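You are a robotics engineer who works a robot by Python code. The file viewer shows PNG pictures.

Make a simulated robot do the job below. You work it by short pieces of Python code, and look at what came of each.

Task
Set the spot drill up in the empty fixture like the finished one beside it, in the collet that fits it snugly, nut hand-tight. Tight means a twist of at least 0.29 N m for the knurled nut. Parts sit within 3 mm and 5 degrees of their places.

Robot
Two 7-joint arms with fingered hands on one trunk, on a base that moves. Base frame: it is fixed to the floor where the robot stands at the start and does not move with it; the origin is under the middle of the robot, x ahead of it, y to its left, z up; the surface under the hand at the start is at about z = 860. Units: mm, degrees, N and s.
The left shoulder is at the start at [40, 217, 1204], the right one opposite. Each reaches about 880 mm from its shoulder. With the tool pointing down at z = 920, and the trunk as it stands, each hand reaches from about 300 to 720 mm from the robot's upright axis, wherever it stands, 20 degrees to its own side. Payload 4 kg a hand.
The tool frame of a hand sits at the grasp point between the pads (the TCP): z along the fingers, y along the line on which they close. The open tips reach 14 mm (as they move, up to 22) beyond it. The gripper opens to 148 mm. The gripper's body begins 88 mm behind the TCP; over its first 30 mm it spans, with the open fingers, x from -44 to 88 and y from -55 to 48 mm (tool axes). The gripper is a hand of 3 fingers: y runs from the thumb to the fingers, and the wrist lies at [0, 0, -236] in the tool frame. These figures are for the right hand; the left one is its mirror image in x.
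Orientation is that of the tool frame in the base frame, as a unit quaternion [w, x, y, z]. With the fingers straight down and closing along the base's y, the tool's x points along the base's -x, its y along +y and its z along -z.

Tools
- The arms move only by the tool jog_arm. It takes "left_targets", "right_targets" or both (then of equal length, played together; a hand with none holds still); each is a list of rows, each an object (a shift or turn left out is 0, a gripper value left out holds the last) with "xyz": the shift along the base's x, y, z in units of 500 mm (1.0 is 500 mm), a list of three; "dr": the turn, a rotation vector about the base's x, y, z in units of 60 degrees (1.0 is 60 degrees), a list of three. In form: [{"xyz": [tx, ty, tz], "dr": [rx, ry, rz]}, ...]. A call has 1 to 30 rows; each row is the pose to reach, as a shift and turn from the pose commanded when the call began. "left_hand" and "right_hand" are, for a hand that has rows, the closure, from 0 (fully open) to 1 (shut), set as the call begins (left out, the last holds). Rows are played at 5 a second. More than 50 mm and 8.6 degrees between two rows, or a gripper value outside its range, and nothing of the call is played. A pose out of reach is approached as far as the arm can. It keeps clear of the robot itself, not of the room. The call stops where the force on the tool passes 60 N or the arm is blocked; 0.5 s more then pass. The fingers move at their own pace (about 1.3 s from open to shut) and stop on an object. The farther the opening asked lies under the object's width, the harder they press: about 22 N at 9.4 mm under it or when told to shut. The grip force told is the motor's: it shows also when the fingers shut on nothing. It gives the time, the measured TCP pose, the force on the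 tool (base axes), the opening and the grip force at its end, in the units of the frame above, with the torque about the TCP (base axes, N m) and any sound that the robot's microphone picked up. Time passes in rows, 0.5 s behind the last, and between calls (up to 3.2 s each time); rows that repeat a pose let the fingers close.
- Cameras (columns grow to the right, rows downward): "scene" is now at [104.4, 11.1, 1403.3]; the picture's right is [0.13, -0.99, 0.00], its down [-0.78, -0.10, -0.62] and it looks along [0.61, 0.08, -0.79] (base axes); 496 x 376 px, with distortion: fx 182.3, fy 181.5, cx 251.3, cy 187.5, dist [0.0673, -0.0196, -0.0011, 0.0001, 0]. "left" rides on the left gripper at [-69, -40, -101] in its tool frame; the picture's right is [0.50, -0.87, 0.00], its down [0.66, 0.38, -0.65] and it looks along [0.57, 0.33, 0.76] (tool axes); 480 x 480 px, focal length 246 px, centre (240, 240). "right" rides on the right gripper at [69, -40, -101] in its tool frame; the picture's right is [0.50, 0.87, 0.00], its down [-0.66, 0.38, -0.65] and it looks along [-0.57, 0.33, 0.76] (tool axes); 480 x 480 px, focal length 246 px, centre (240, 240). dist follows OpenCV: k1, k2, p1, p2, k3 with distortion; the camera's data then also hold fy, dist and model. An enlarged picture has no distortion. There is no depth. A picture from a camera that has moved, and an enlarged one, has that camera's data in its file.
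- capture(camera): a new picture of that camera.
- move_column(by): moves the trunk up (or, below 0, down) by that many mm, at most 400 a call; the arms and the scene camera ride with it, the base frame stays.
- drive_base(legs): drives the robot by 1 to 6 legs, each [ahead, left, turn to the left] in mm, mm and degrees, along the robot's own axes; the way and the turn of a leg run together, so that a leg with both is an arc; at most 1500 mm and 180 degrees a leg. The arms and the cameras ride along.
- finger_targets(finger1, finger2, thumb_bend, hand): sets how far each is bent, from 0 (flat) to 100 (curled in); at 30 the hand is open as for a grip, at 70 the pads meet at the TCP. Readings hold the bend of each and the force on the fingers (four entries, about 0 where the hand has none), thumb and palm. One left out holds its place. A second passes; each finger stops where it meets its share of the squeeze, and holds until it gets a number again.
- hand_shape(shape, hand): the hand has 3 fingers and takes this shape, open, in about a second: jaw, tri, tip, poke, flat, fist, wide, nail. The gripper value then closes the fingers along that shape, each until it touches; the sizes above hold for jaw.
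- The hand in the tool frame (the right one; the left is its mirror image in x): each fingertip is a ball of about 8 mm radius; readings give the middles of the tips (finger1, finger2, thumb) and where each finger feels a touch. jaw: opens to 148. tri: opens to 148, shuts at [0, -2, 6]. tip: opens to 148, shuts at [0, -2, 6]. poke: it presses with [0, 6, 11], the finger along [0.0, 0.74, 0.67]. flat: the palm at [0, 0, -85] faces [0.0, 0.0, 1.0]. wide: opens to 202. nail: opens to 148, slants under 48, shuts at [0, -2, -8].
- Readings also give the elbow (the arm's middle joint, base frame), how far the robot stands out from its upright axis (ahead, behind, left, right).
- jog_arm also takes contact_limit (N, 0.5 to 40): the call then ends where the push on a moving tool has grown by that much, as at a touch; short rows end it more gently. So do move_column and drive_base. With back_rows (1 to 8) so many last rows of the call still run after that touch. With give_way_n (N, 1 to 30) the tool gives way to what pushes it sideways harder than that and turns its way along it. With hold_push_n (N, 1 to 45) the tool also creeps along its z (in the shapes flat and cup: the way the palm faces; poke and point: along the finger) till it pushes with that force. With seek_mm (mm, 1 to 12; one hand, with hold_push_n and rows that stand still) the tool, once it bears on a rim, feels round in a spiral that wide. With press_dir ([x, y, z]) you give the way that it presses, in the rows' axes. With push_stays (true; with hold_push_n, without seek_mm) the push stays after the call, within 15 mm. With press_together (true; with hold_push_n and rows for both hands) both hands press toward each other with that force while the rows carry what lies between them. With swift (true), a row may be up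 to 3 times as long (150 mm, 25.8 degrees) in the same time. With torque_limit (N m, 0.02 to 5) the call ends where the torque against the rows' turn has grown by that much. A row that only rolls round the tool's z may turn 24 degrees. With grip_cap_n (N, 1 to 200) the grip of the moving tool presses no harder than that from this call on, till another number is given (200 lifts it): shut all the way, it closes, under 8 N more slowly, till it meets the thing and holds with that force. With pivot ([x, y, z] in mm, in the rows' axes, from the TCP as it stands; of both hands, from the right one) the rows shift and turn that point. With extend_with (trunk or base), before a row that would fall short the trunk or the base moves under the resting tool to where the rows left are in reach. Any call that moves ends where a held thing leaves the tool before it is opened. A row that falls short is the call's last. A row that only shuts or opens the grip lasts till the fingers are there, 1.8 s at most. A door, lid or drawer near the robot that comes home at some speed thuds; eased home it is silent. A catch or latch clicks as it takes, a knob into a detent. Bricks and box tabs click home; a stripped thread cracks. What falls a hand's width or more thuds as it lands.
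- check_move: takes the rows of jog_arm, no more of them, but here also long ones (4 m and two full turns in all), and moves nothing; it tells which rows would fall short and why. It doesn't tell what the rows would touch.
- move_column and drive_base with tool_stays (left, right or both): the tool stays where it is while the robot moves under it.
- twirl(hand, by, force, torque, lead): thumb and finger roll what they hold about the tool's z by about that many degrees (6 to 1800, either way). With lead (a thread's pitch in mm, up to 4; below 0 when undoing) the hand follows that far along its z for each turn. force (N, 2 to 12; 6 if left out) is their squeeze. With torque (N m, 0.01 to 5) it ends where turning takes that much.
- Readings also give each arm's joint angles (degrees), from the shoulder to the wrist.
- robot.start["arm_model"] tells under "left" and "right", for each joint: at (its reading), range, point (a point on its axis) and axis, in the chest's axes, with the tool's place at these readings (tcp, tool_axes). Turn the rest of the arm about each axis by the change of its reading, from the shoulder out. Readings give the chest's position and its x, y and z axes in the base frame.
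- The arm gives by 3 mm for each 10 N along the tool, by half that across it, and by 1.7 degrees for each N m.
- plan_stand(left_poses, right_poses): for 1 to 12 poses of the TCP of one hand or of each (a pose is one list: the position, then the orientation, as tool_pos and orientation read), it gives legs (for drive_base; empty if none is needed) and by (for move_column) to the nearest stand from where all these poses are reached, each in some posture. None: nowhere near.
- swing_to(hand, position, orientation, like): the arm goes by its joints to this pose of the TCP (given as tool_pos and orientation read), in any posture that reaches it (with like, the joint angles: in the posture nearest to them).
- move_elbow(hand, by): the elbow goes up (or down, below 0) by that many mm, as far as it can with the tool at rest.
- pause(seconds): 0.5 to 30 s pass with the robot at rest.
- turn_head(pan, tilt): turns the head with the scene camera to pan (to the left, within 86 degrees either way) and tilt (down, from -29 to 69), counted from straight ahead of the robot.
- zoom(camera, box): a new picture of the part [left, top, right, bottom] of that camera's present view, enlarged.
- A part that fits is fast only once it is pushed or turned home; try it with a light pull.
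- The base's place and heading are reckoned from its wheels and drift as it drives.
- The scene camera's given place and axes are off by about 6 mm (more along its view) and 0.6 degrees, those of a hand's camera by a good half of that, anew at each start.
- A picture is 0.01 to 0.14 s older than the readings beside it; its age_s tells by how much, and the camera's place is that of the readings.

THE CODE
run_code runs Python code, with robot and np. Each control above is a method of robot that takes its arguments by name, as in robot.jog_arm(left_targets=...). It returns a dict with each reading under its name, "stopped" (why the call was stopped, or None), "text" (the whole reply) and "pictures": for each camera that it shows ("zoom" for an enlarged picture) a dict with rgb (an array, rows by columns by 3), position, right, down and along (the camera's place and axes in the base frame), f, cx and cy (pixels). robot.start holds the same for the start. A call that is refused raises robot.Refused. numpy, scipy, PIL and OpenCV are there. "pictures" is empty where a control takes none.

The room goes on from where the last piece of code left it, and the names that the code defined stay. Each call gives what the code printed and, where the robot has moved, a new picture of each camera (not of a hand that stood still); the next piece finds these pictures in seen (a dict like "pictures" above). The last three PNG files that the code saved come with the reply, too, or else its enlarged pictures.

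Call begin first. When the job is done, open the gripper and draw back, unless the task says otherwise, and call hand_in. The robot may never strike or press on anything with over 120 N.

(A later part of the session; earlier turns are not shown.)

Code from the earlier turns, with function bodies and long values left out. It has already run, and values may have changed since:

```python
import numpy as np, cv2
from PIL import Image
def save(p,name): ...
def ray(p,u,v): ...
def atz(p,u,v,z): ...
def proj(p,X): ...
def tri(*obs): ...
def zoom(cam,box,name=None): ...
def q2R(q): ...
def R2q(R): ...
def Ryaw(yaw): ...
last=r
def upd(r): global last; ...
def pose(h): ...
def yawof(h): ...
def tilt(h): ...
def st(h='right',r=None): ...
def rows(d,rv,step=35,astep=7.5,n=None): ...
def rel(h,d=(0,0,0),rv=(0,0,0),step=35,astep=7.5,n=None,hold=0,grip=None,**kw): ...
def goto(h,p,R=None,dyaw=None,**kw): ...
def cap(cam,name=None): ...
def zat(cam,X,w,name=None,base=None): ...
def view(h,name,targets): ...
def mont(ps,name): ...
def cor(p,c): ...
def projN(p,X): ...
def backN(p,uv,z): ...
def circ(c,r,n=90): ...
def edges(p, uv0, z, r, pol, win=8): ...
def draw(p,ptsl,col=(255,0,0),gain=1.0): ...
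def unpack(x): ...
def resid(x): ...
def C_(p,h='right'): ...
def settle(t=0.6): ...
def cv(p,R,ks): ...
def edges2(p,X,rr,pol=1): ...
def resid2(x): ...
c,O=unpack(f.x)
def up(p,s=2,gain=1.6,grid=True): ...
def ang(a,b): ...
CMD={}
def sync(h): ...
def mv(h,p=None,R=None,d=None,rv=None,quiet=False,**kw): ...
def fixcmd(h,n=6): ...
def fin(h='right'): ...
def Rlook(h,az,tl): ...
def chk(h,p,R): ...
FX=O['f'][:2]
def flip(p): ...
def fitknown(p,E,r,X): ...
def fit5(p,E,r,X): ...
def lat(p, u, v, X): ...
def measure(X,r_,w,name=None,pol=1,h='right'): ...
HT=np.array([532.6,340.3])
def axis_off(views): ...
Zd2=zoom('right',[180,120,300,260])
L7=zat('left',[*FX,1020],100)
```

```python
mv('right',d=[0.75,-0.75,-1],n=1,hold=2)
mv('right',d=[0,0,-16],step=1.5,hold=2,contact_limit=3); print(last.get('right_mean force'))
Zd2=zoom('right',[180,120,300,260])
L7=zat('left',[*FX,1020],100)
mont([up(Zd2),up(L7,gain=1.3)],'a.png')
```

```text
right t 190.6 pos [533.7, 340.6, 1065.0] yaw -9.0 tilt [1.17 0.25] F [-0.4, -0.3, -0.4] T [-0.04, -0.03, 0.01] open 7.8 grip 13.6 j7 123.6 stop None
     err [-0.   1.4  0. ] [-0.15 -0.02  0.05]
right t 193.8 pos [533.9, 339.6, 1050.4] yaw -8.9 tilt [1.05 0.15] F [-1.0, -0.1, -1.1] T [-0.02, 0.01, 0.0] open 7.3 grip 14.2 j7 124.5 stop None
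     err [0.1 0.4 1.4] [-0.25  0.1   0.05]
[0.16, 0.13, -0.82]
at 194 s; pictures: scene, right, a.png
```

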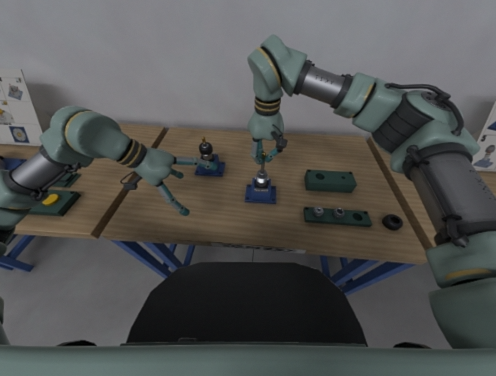

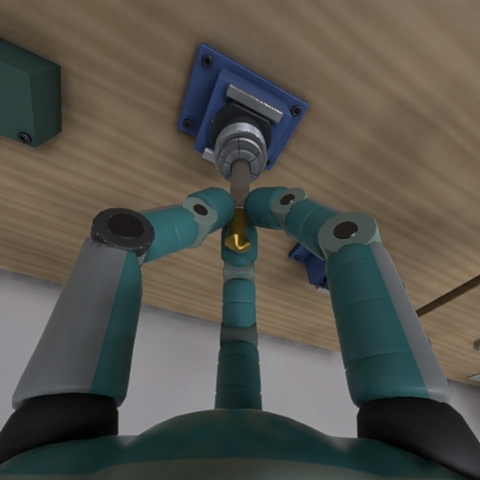

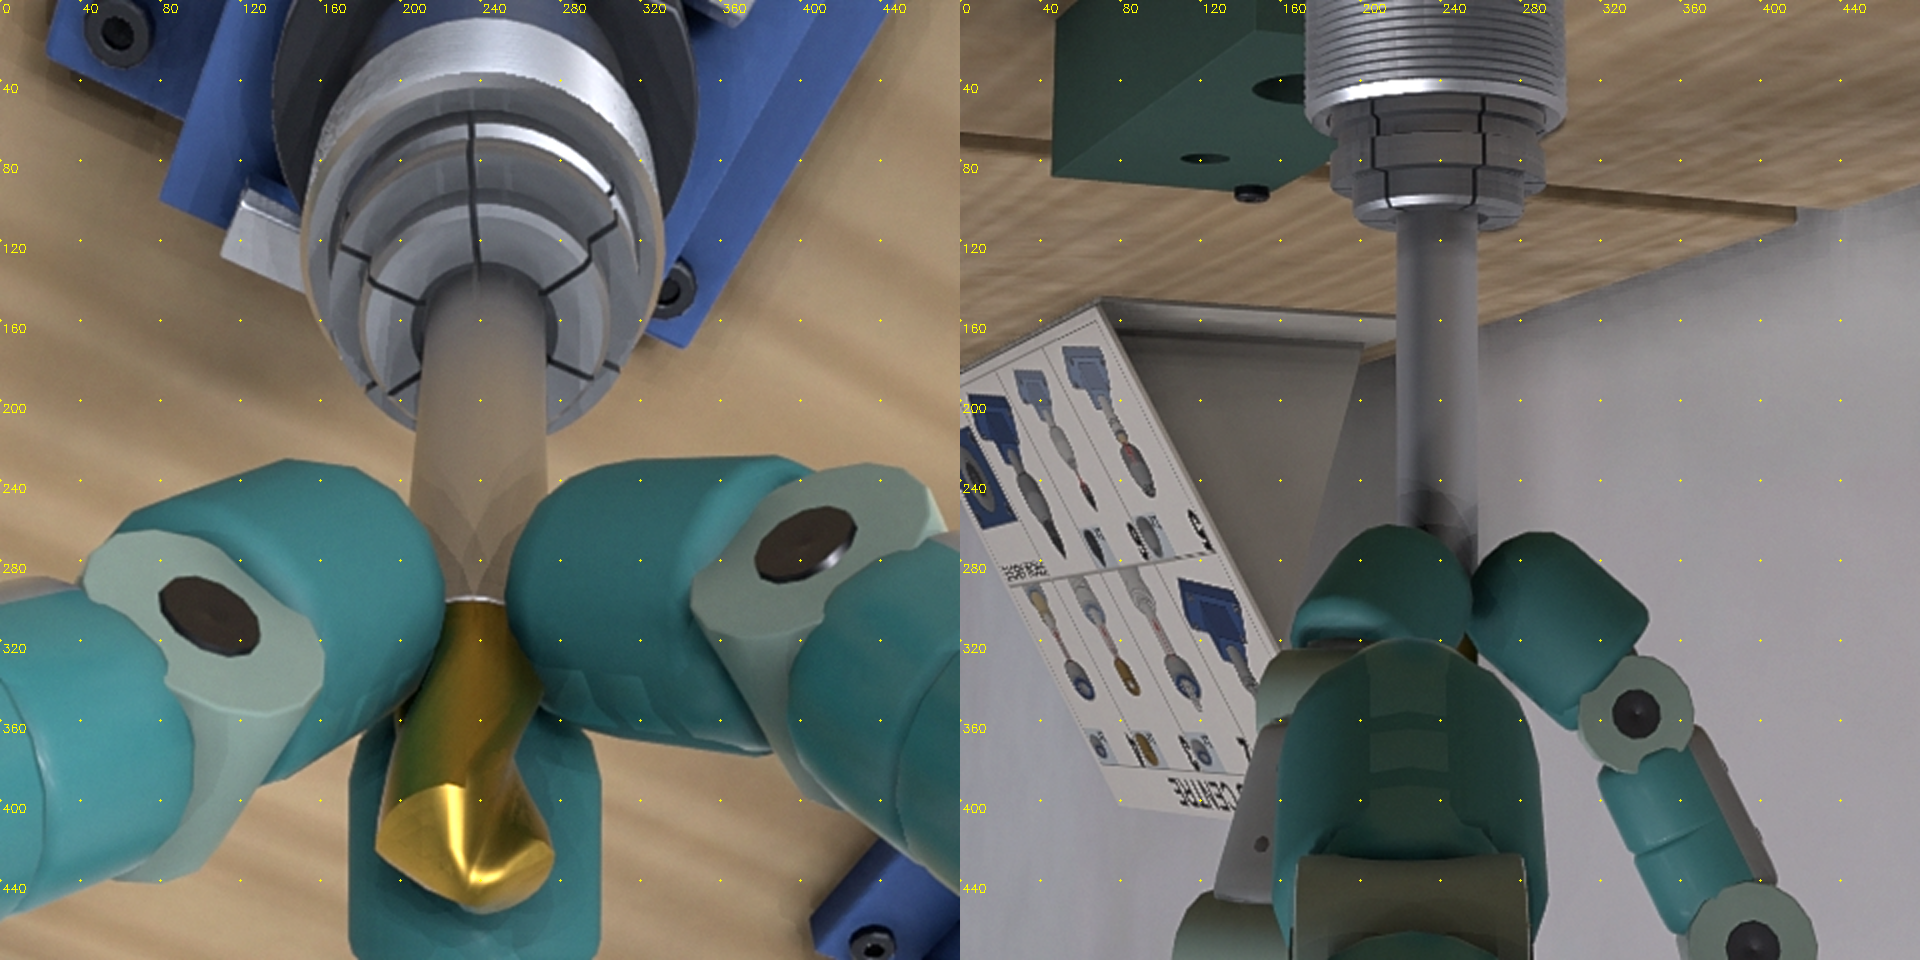

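```python
mv('right',d=[0,0,-38],step=2.5,hold=2,contact_limit=4); print(last.get('right_mean force'))
if not last['stopped']:
    mv('right',d=[0,0,-10],step=0.6,hold=2,contact_limit=3); print(last.get('right_mean force'))
fin(); print(last.get('right_touch'))
Zd2=zoom('right',[180,120,300,260])
L7=zat('left',[*FX,1000],100)
mont([up(Zd2),up(L7,gain=1.3)],'a.png')
```

```text
right t 198.0 pos [534.4, 338.1, 1011.5] yaw -9.0 tilt [1.17 0.25] F [0.4, 1.2, -0.5] T [0.05, 0.01, 0.0] open 8.0 grip 13.8 j7 126.5 stop None
     err [ 0.6 -1.1  0.5] [-0.15 -0.02  0.05]
[0.37, 0.44, -0.8]
right t 201.3 pos [533.9, 338.7, 1004.7] yaw -8.9 tilt [1.15 0.02] F [-0.6, 0.4, 1.3] T [0.01, -0.01, 0.0] open 8.0 grip 13.8 j7 126.7 stop stopped in row 14 (right hand): the force on the tool changed by as much as was asked; the commanded pose now lies on the row's line, as far along as the tool got
     err [ 0.1 -0.5  3.7] [-0.38 -0.    0.05]
None
   tips [[10.6, 6.3, 5.8], [-8.3, 5.3, 6.4], [0.0, -12.6, 6.0]] ff [14.3, 11.7, 0.1, 0.1, 15.0, 0.0]
[[6.2, 2.8, 5.7], [-3.5, 2.1, 6.2], [0.7, -7.4, 4.7]]
at 201 s; pictures: scene, right, a.png
```

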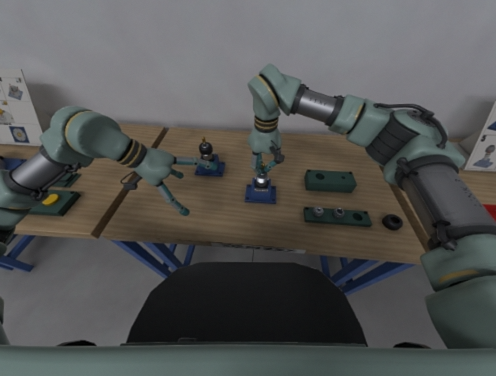

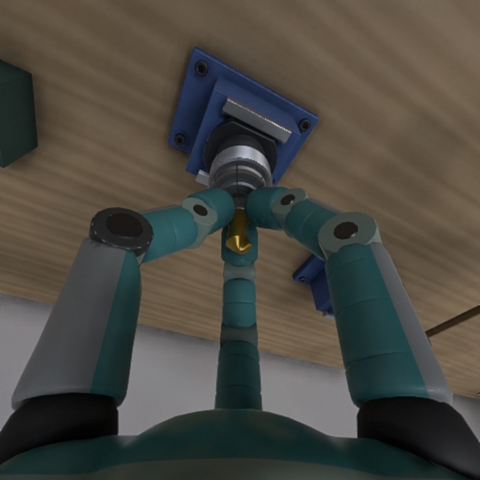

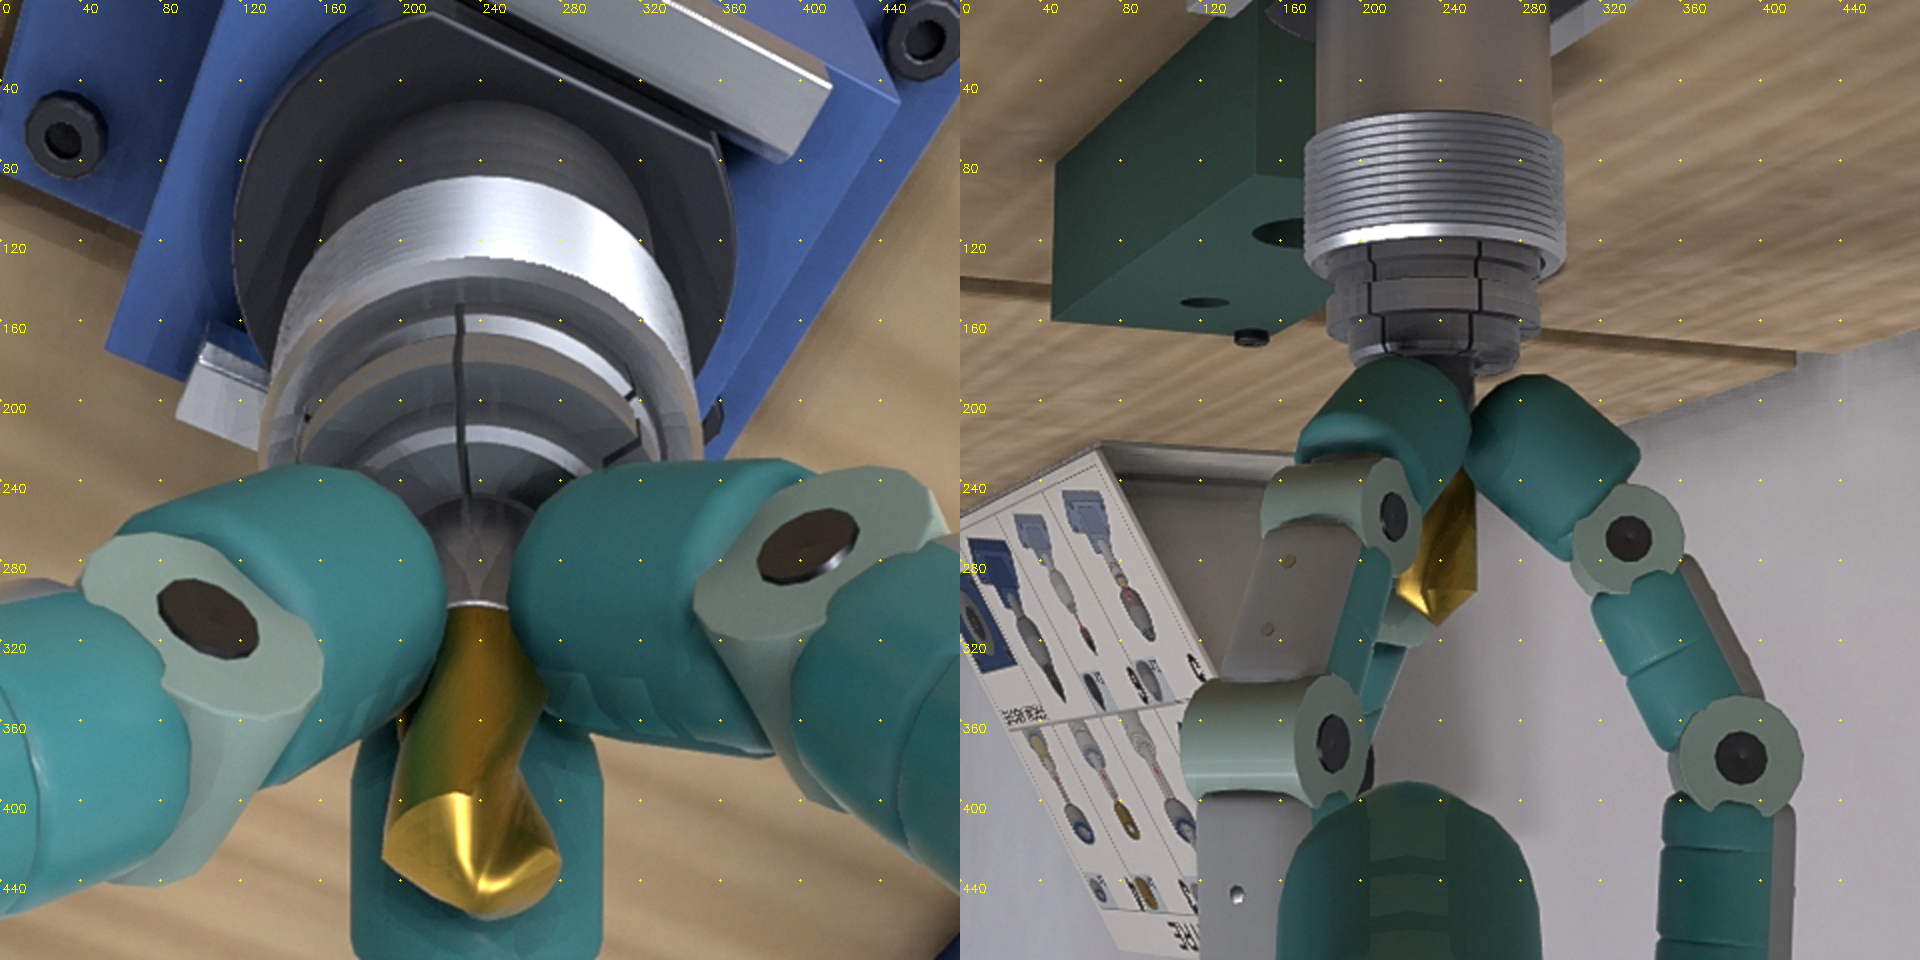

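```python
CMD['right'][0][2]=1003.8
mv('right',d=[0,0,0],grip=0.6,hold=4)
mv('right',[*HT,1075],Ryaw(-9),step=15,hold=2)
Zd3=zat('right',[*HT,1000],110)
L8=zat('left',[*FX,1000],100)
mont([up(Zd3),up(L8,gain=1.3)],'a.png')
```

```text
right t 203.6 pos [533.9, 338.7, 1004.3] yaw -8.9 tilt [1.15 0.02] F [1.0, -0.4, 0.8] T [0.03, 0.02, 0.01] open 58.5 grip 0.0 j7 126.8 stop None
     err [ 0.1 -0.5  0.5] [-0.38 -0.    0.05]
right t 205.0 pos [533.3, 338.8, 1076.5] yaw -8.8 tilt [ 0.23 -0.02] F [0.3, -0.3, 0.2] T [0.04, 0.02, 0.01] open 58.6 grip 0.0 j7 122.2 stop None
     err [ 0.7 -1.5  1.5] [-0.02 -0.23  0.17]
at 205 s; pictures: scene, right, a.png
```

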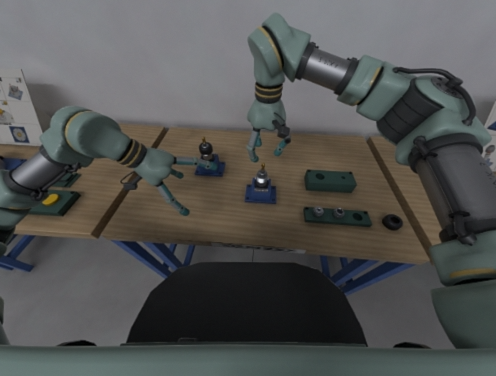

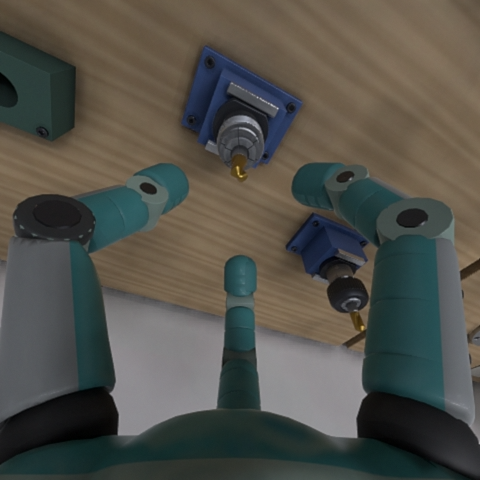

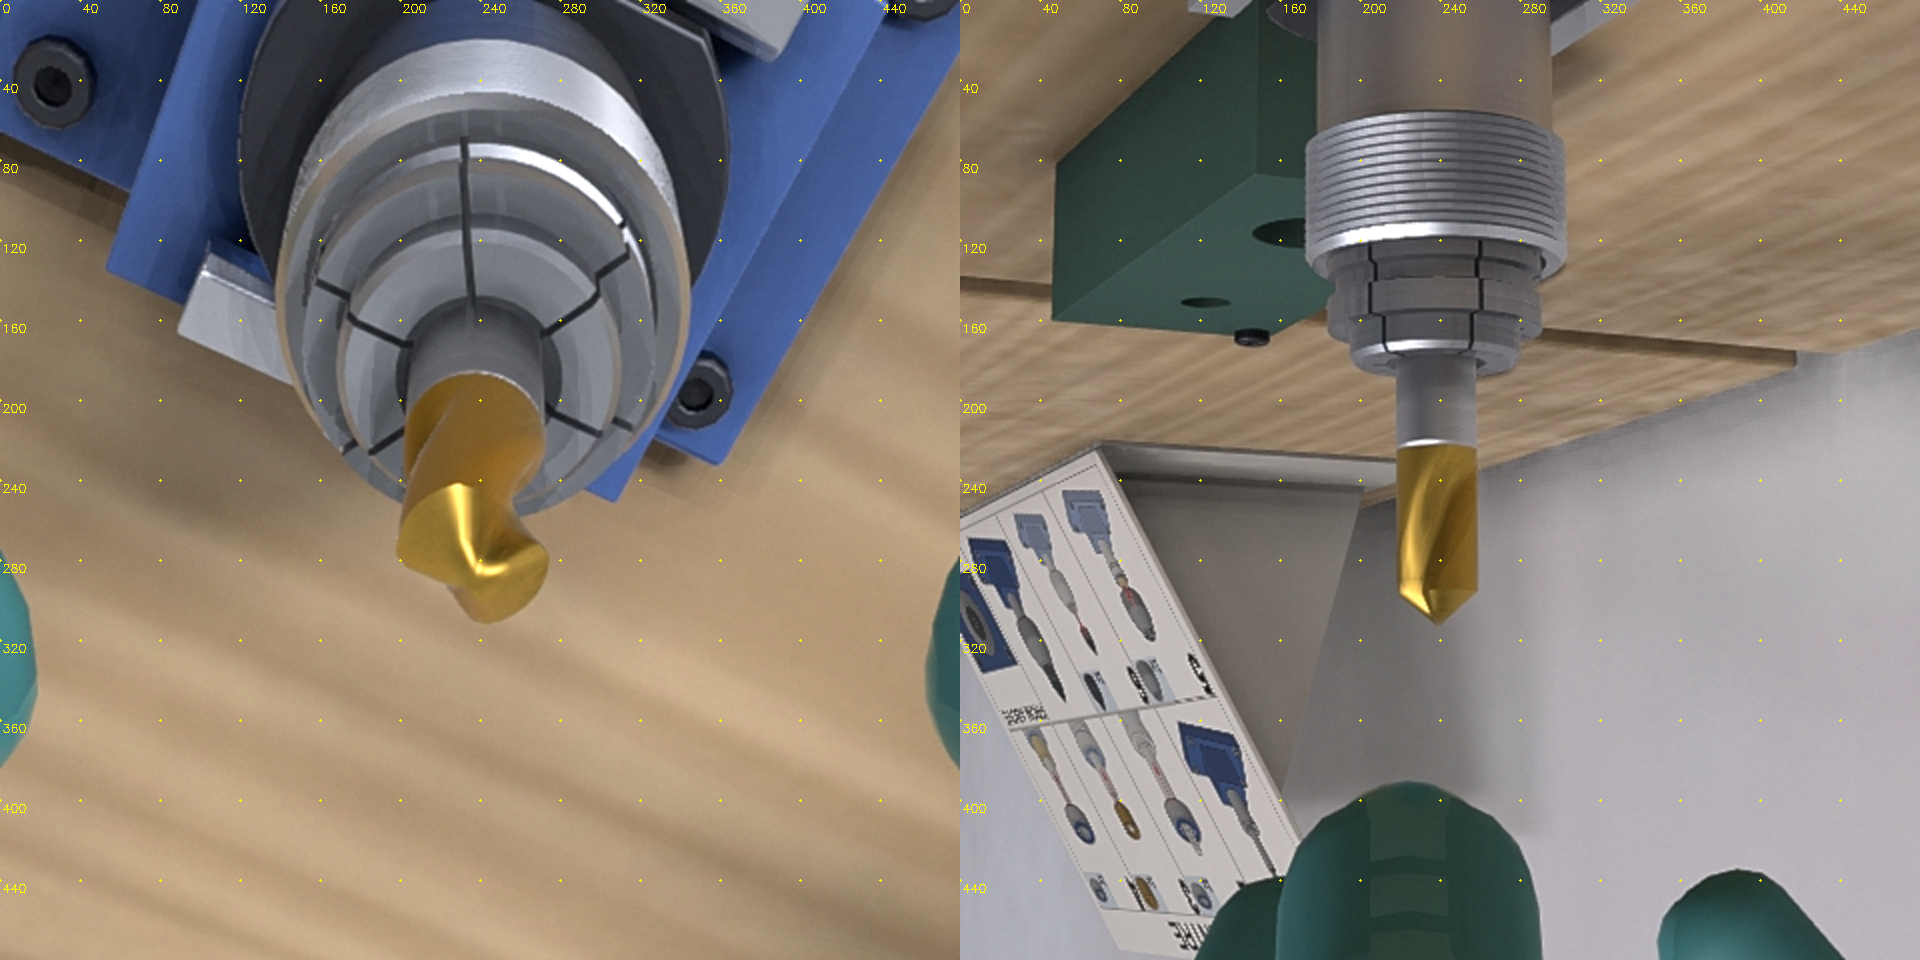

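```python
CMD['right'][0]+=np.array([0.3,-0.5,0.8])
NX=O['n'][:2]
mv('right',[480,150,1075],Ryaw(50),grip=0.4)
mv('right',[*NX,1040],Ryaw(90))
mv('right',[*NX,930],step=25,hold=3)
Zn,E=measure([*NX,890.7],13.4,110,'a.png')
Zn2,E=measure([*NX,890.7],21.0,110,'b.png',pol=-1)
```

```text
right t 207.2 pos [478.4, 149.8, 1076.8] yaw 50.3 tilt [0.22 0.61] F [0.6, -1.0, 0.5] T [-0.02, 0.02, 0.0] open 88.0 grip 0.1 j7 60.3 stop None
     err [-1.6 -0.2  1.8] [ 0.61 -0.22  0.31]
right t 209.7 pos [413.7, -88.9, 1042.7] yaw 90.2 tilt [-0.24  0.4 ] F [-0.3, 1.0, -0.8] T [0.0, -0.02, 0.06] open 88.0 grip 0.2 j7 -13.4 stop None
     err [-0.6 -0.8  2.7] [0.41 0.24 0.16]
right t 212.1 pos [414.1, -86.3, 931.2] yaw 90.2 tilt [-0.24  0.4 ] F [0.2, 0.2, -0.2] T [-0.01, 0.01, 0.02] open 88.0 grip 0.1 j7 -2.1 stop None
     err [-0.2  1.8  1.2] [0.41 0.24 0.16]
edge 90 [ 1. -2.  2.] at z [414.27 -87.33 890.7 ] 13.77 known r [415.27 -89.11 894.52]
edge 73 [ 0.64  2.   -4.  ] at z [414.26 -87.37 890.7 ] 21.01 known r [414.28 -87.4  890.77]
at 212 s; pictures: scene, right, a.png, b.png
```

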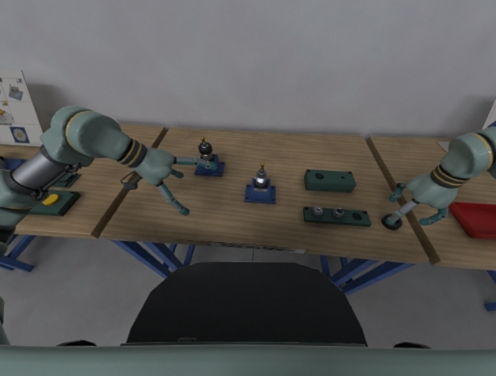

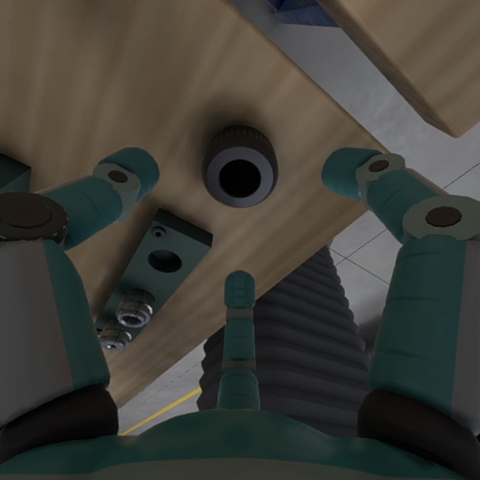

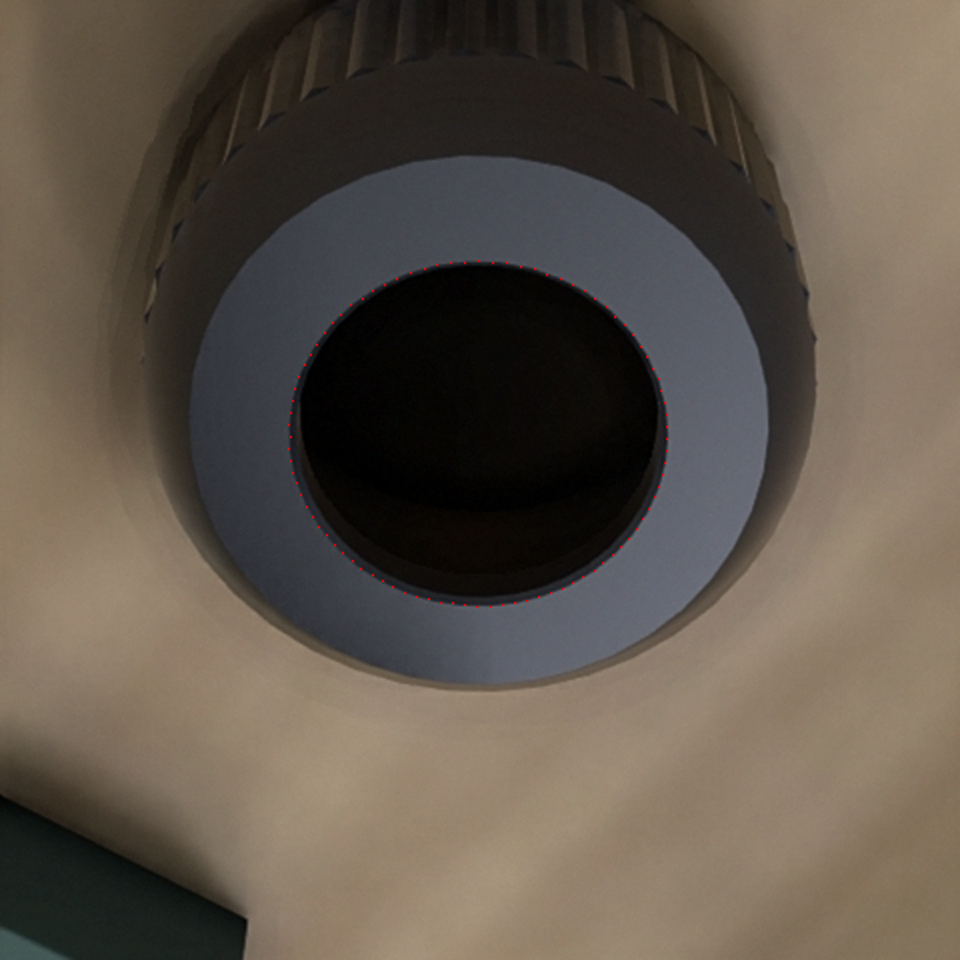

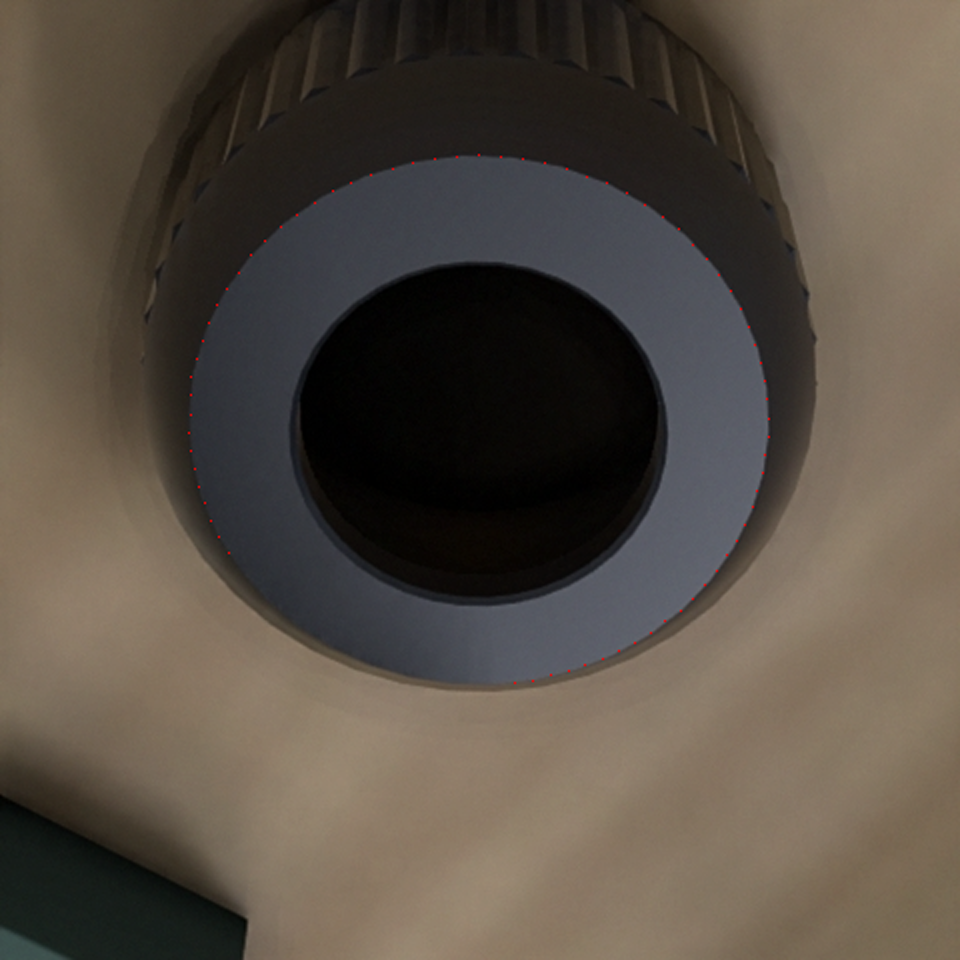

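```python
CMD['right'][0]+=np.array([-0.3,0.3,1.5])
mv('right',[414.3,-87.6,890],rv=[-0.35,-0.2,0],step=10,hold=1,contact_limit=4)
mv('right',[414.3,-87.6,880],step=2,hold=2,contact_limit=3)
assert not last['stopped']
mv('right',d=[0,0,0],grip=1.0,hold=8,grip_cap_n=18); fin(); print(last.get('right_touch'),last.get('right_mean force'))
Zn1=zoom('right',[150,130,330,310],'a.png')
Zs=zat('scene',[414,-87,885],70,'c.png')
```

```text
right t 214.2 pos [415.1, -88.6, 889.2] yaw 90.0 tilt [0.16 0.  ] F [0.0, 0.0, 0.1] T [0.0, 0.0, 0.02] open 88.0 grip 0.0 j7 1.8 stop None
     err [ 0.8 -1.  -0.8] [0.35 0.04 0.  ]
right t 215.7 pos [415.0, -87.4, 879.4] yaw 90.0 tilt [0.16 0.  ] F [0.5, 0.0, -0.2] T [0.0, 0.0, 0.0] open 88.0 grip 0.0 j7 2.4 stop None
     err [ 0.7  0.2 -0.6] [0.35 0.04 0.  ]
right t 219.1 pos [415.1, -87.5, 879.2] yaw 90.0 tilt [0.16 0.  ] F [0.3, -0.4, -0.5] T [0.0, 0.0, -0.03] open 43.9 grip 18.7 j7 2.5 stop None
     err [ 0.8  0.1 -0.8] [0.35 0.04 0.  ]
   tips [[27.5, 15.4, 6.3], [-23.2, 14.4, 6.3], [-0.1, -30.0, 5.9]] ff [16.6, 16.9, 0.1, 0.1, 16.7, 0.0]
[[23.5, 12.9, 5.9], [-20.4, 11.4, 5.6], [0.5, -25.1, 6.2]] [-0.06, 0.12, 0.24]
at 219 s; pictures: scene, right, a.png, c.png
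```

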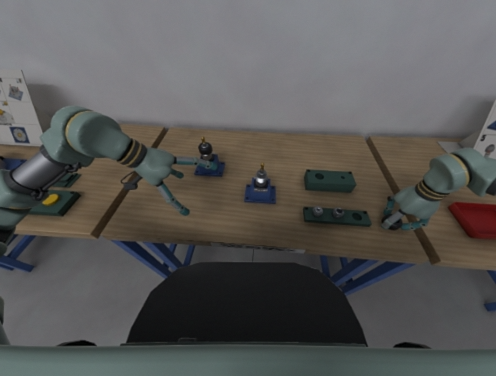

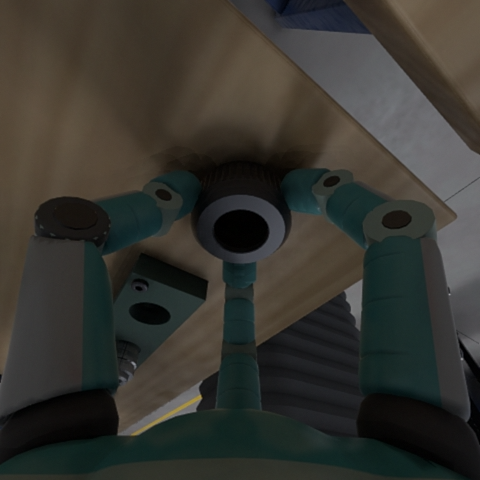

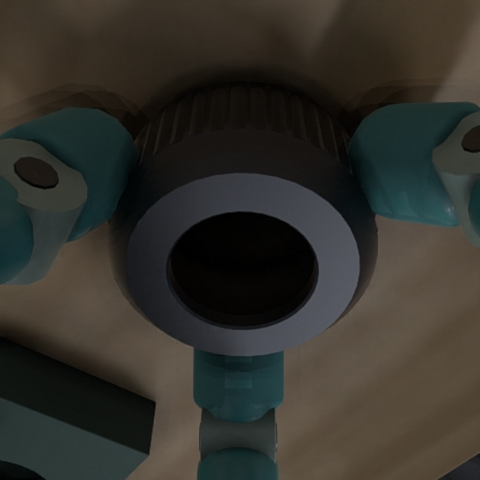

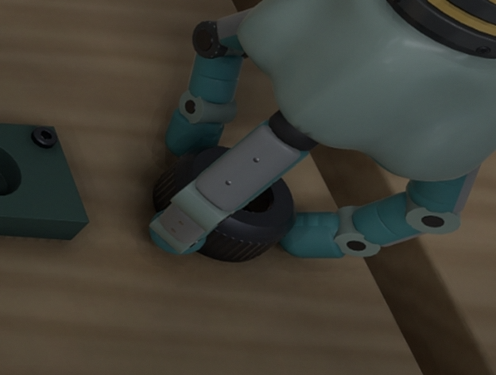

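```python
mv('right',d=[0,0,20],step=5,hold=3); print(last.get('right_mean force'))
mv('right',d=[0,0,180],step=30)
mv('right',[*HT,1080],Ryaw(171),step=25,astep=6,hold=1)
mv('right',[*HT,1056],step=8,hold=3,contact_limit=3); fin()
Zn2=zoom('right',[150,130,330,310])
L9=zat('left',[*FX,1010],110)
mont([up(Zn2),up(L9,gain=1.3)],'a.png')
```

```text
right t 220.6 pos [415.2, -88.2, 899.7] yaw 90.0 tilt [0.16 0.  ] F [-0.1, 0.9, -2.2] T [0.0, 0.01, 0.02] open 43.9 grip 18.0 j7 0.8 stop None
     err [ 0.9 -0.6 -0.3] [0.35 0.04 0.  ]
[0.16, -0.11, -1.47]
right t 222.4 pos [413.7, -88.9, 1081.0] yaw 90.0 tilt [0.16 0.  ] F [-0.3, 0.0, -1.6] T [0.01, 0.04, -0.02] open 44.2 grip 18.0 j7 -17.1 stop None
     err [-0.6 -1.3  1. ] [0.35 0.04 0.  ]
right t 227.5 pos [534.1, 338.6, 1077.3] yaw 171.1 tilt [-0.22  0.13] F [0.2, -0.2, -2.5] T [0.02, 0.02, 0.0] open 44.0 grip 17.7 j7 -49.9 stop None
     err [ 1.5 -1.7 -2.7] [0.13 0.22 0.05]
right t 229.2 pos [532.6, 339.4, 1056.1] yaw 171.1 tilt [-0.22  0.13] F [-0.6, -0.3, -2.3] T [-0.03, -0.02, 0.01] open 44.0 grip 18.1 j7 -47.9 stop None
     err [ 0.  -0.9  0.1] [0.13 0.22 0.05]
   tips [[26.6, 16.5, 5.8], [-24.4, 14.3, 5.6], [0.0, -29.2, 4.7]] ff [18.4, 17.2, 0.0, 0.0, 15.5, 0.0]
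at 229 s; pictures: scene, right, a.png
```

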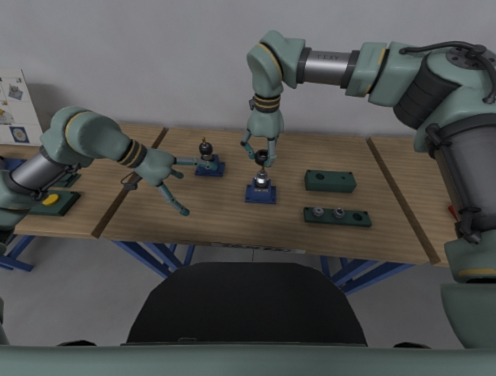

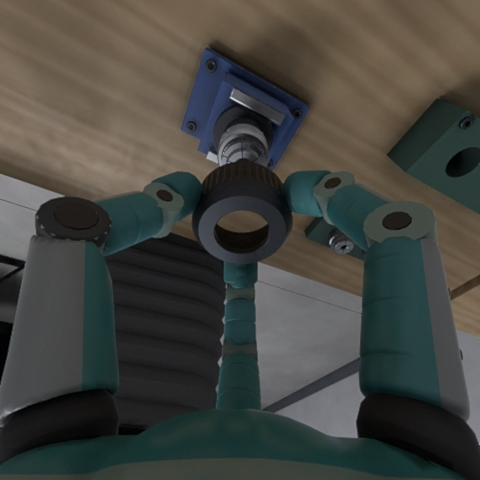

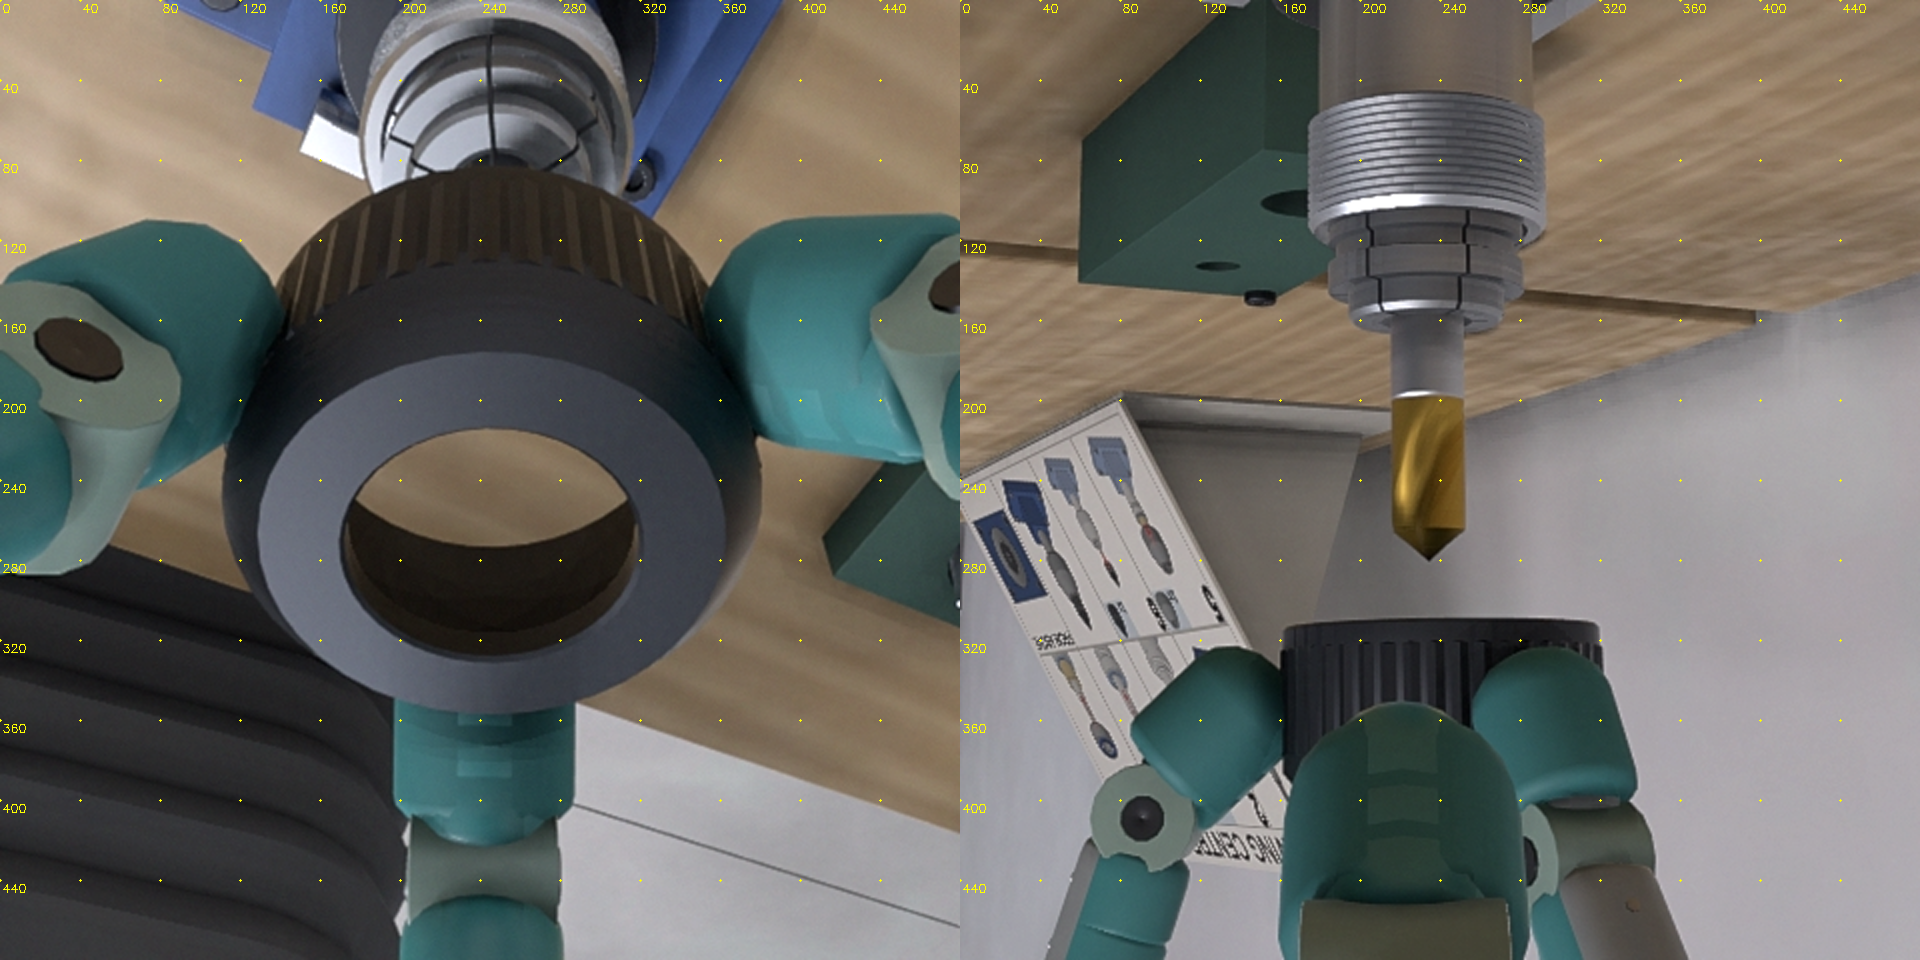

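```python
axis_off([(L9,(233.8,113),975,(241,316),1038),(C_(Zn2),(248.3,70),975,(246,268),1067)])
p=C_(Zn2); E,c_,rr,b=edges2(p,np.array([*HT,1067.5]),21.0,-1); print(len(E),b,c_,rr)
E2,c2,r2=edges(p,(246,272),1067.5,21.0,0,win=6); print(len(E2),fit5(p,E2,21.0,c2))
pt,Rt=pose('right'); print(Rt.inv().apply(fit5(p,E2,21.0,c2)[0]-pt))
```

```text
n [0.93 0.36] ref -1.75 off 2.22
   n [ 0.38 -0.92] ref -0.62 off -0.58
  xy [1.84 1.39]
72 (np.float64(0.6351121034192257), -14, -10) [ 533.40215881  341.94695378 1067.5       ] 20.974014952960445
84 (array([ 533.11,  341.85, 1067.07]), array([ 0.36, -0.1 ]))
[  0.07732936  -2.51795174 -10.96619529]
at 229 s; pictures: none, as the robot has not moved
```

```python
def roll(h,deg,step=20,hold=2,**kw):
    return mv(h,rv=[0,0,deg],astep=step,hold=hold,**kw)
ims=[];RS=[]
for dy in (90,-90,-90,-90):
    try: roll('right',dy)
    except robot.Refused as e:
        print(e); roll('right',dy,step=8)
    L=zoom('left',[200,215,284,299]); RS.append((yawof('right'),L)); ims.append(up(L,gain=1.3)[500:960])
Image.fromarray(np.vstack([np.hstack(ims[:2]),np.hstack(ims[2:])])).save('a.png')
```

```text
right t 230.7 pos [531.8, 340.0, 1055.2] yaw -98.9 tilt [ 0.04 -0.57] F [-0.1, 0.6, -1.4] T [0.05, 0.03, -0.01] open 44.0 grip 18.0 j7 -136.4 stop None
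     err [-0.8 -0.3 -0.8] [-0.57 -0.04  0.08]
right t 232.4 pos [531.9, 339.6, 1055.6] yaw 170.9 tilt [-0.48 -0.31] F [0.4, 0.2, -1.6] T [0.01, -0.04, -0.01] open 44.0 grip 17.9 j7 -48.5 stop None
     err [-0.7 -0.7 -0.4] [-0.31  0.48 -0.06]
right t 233.9 pos [531.8, 339.7, 1055.2] yaw 81.0 tilt [-0.24  0.1 ] F [0.0, -0.2, -1.3] T [0.04, -0.02, -0.01] open 43.4 grip 18.0 j7 38.8 stop None
     err [-0.8 -0.6 -0.8] [ 0.1   0.24 -0.01]
right t 235.6 pos [531.6, 339.9, 1055.5] yaw -8.7 tilt [-0.01 -0.11] F [0.9, 0.9, -1.4] T [-0.01, 0.04, 0.03] open 43.4 grip 17.6 j7 121.2 stop None
     err [-1.  -0.4 -0.5] [-0.11  0.01  0.28]
at 236 s; pictures: scene, right, a.png
```

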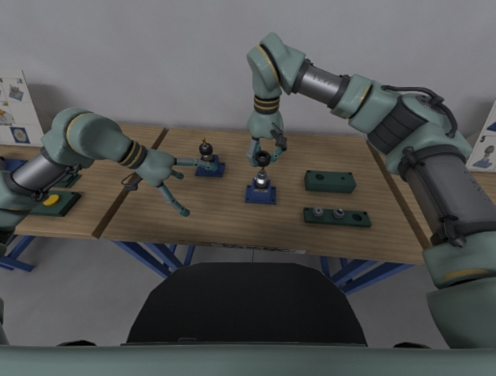

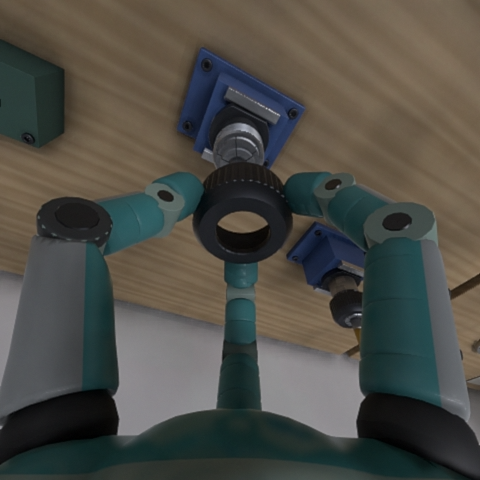

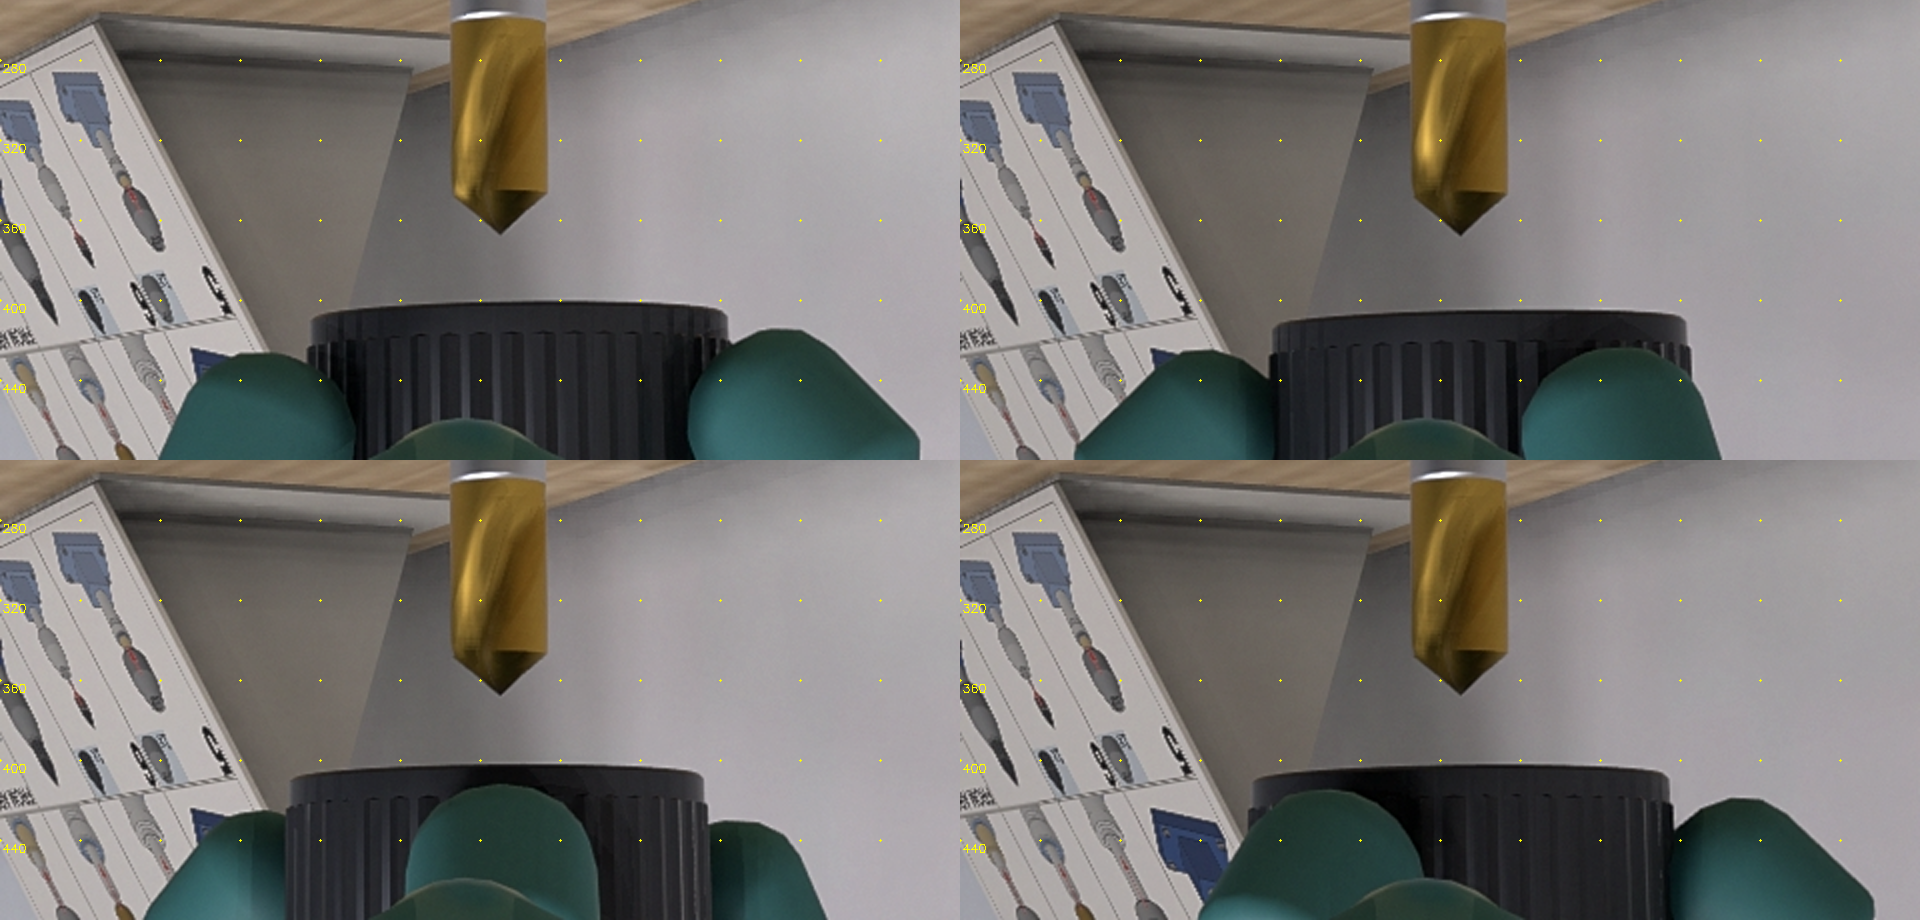

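```python
AX=np.array([532.3,338.0]); ecc=np.array([1.53,-0.9,0])
roll('right',180,hold=0)
mv('right',[AX[0]-ecc[0],AX[1]-ecc[1],1050],n=2,hold=1)
mv('right',d=[0,0,-34],step=5,hold=3,contact_limit=3)
Zn2=zoom('right',[150,130,330,310])
L9=zat('left',[*FX,990],100)
mont([up(Zn2),up(L9,gain=1.3)],'a.png')
```

```text
right t 237.9 pos [531.8, 340.1, 1055.1] yaw 171.1 tilt [-0.48 -0.31] F [-0.2, -0.4, -1.4] T [-0.01, 0.04, 0.0] open 43.9 grip 17.9 j7 -48.6 stop None
     err [-0.8 -0.2 -0.9] [-0.31  0.48  0.05]
right t 238.8 pos [530.7, 338.9, 1048.0] yaw 170.9 tilt [-0.59 -0.18] F [0.3, -0.2, -2.0] T [-0.04, 0.03, 0.01] open 43.9 grip 18.5 j7 -47.7 stop None
     err [-0.1  0.  -2. ] [-0.18  0.59 -0.06]
right t 241.0 pos [531.0, 339.3, 1016.0] yaw 170.9 tilt [-0.59 -0.18] F [0.0, 0.4, -1.7] T [0.02, 0.0, -0.02] open 43.9 grip 18.1 j7 -45.3 stop None
     err [0.2 0.4 0. ] [-0.18  0.59 -0.06]
at 241 s; pictures: scene, right, a.png
```

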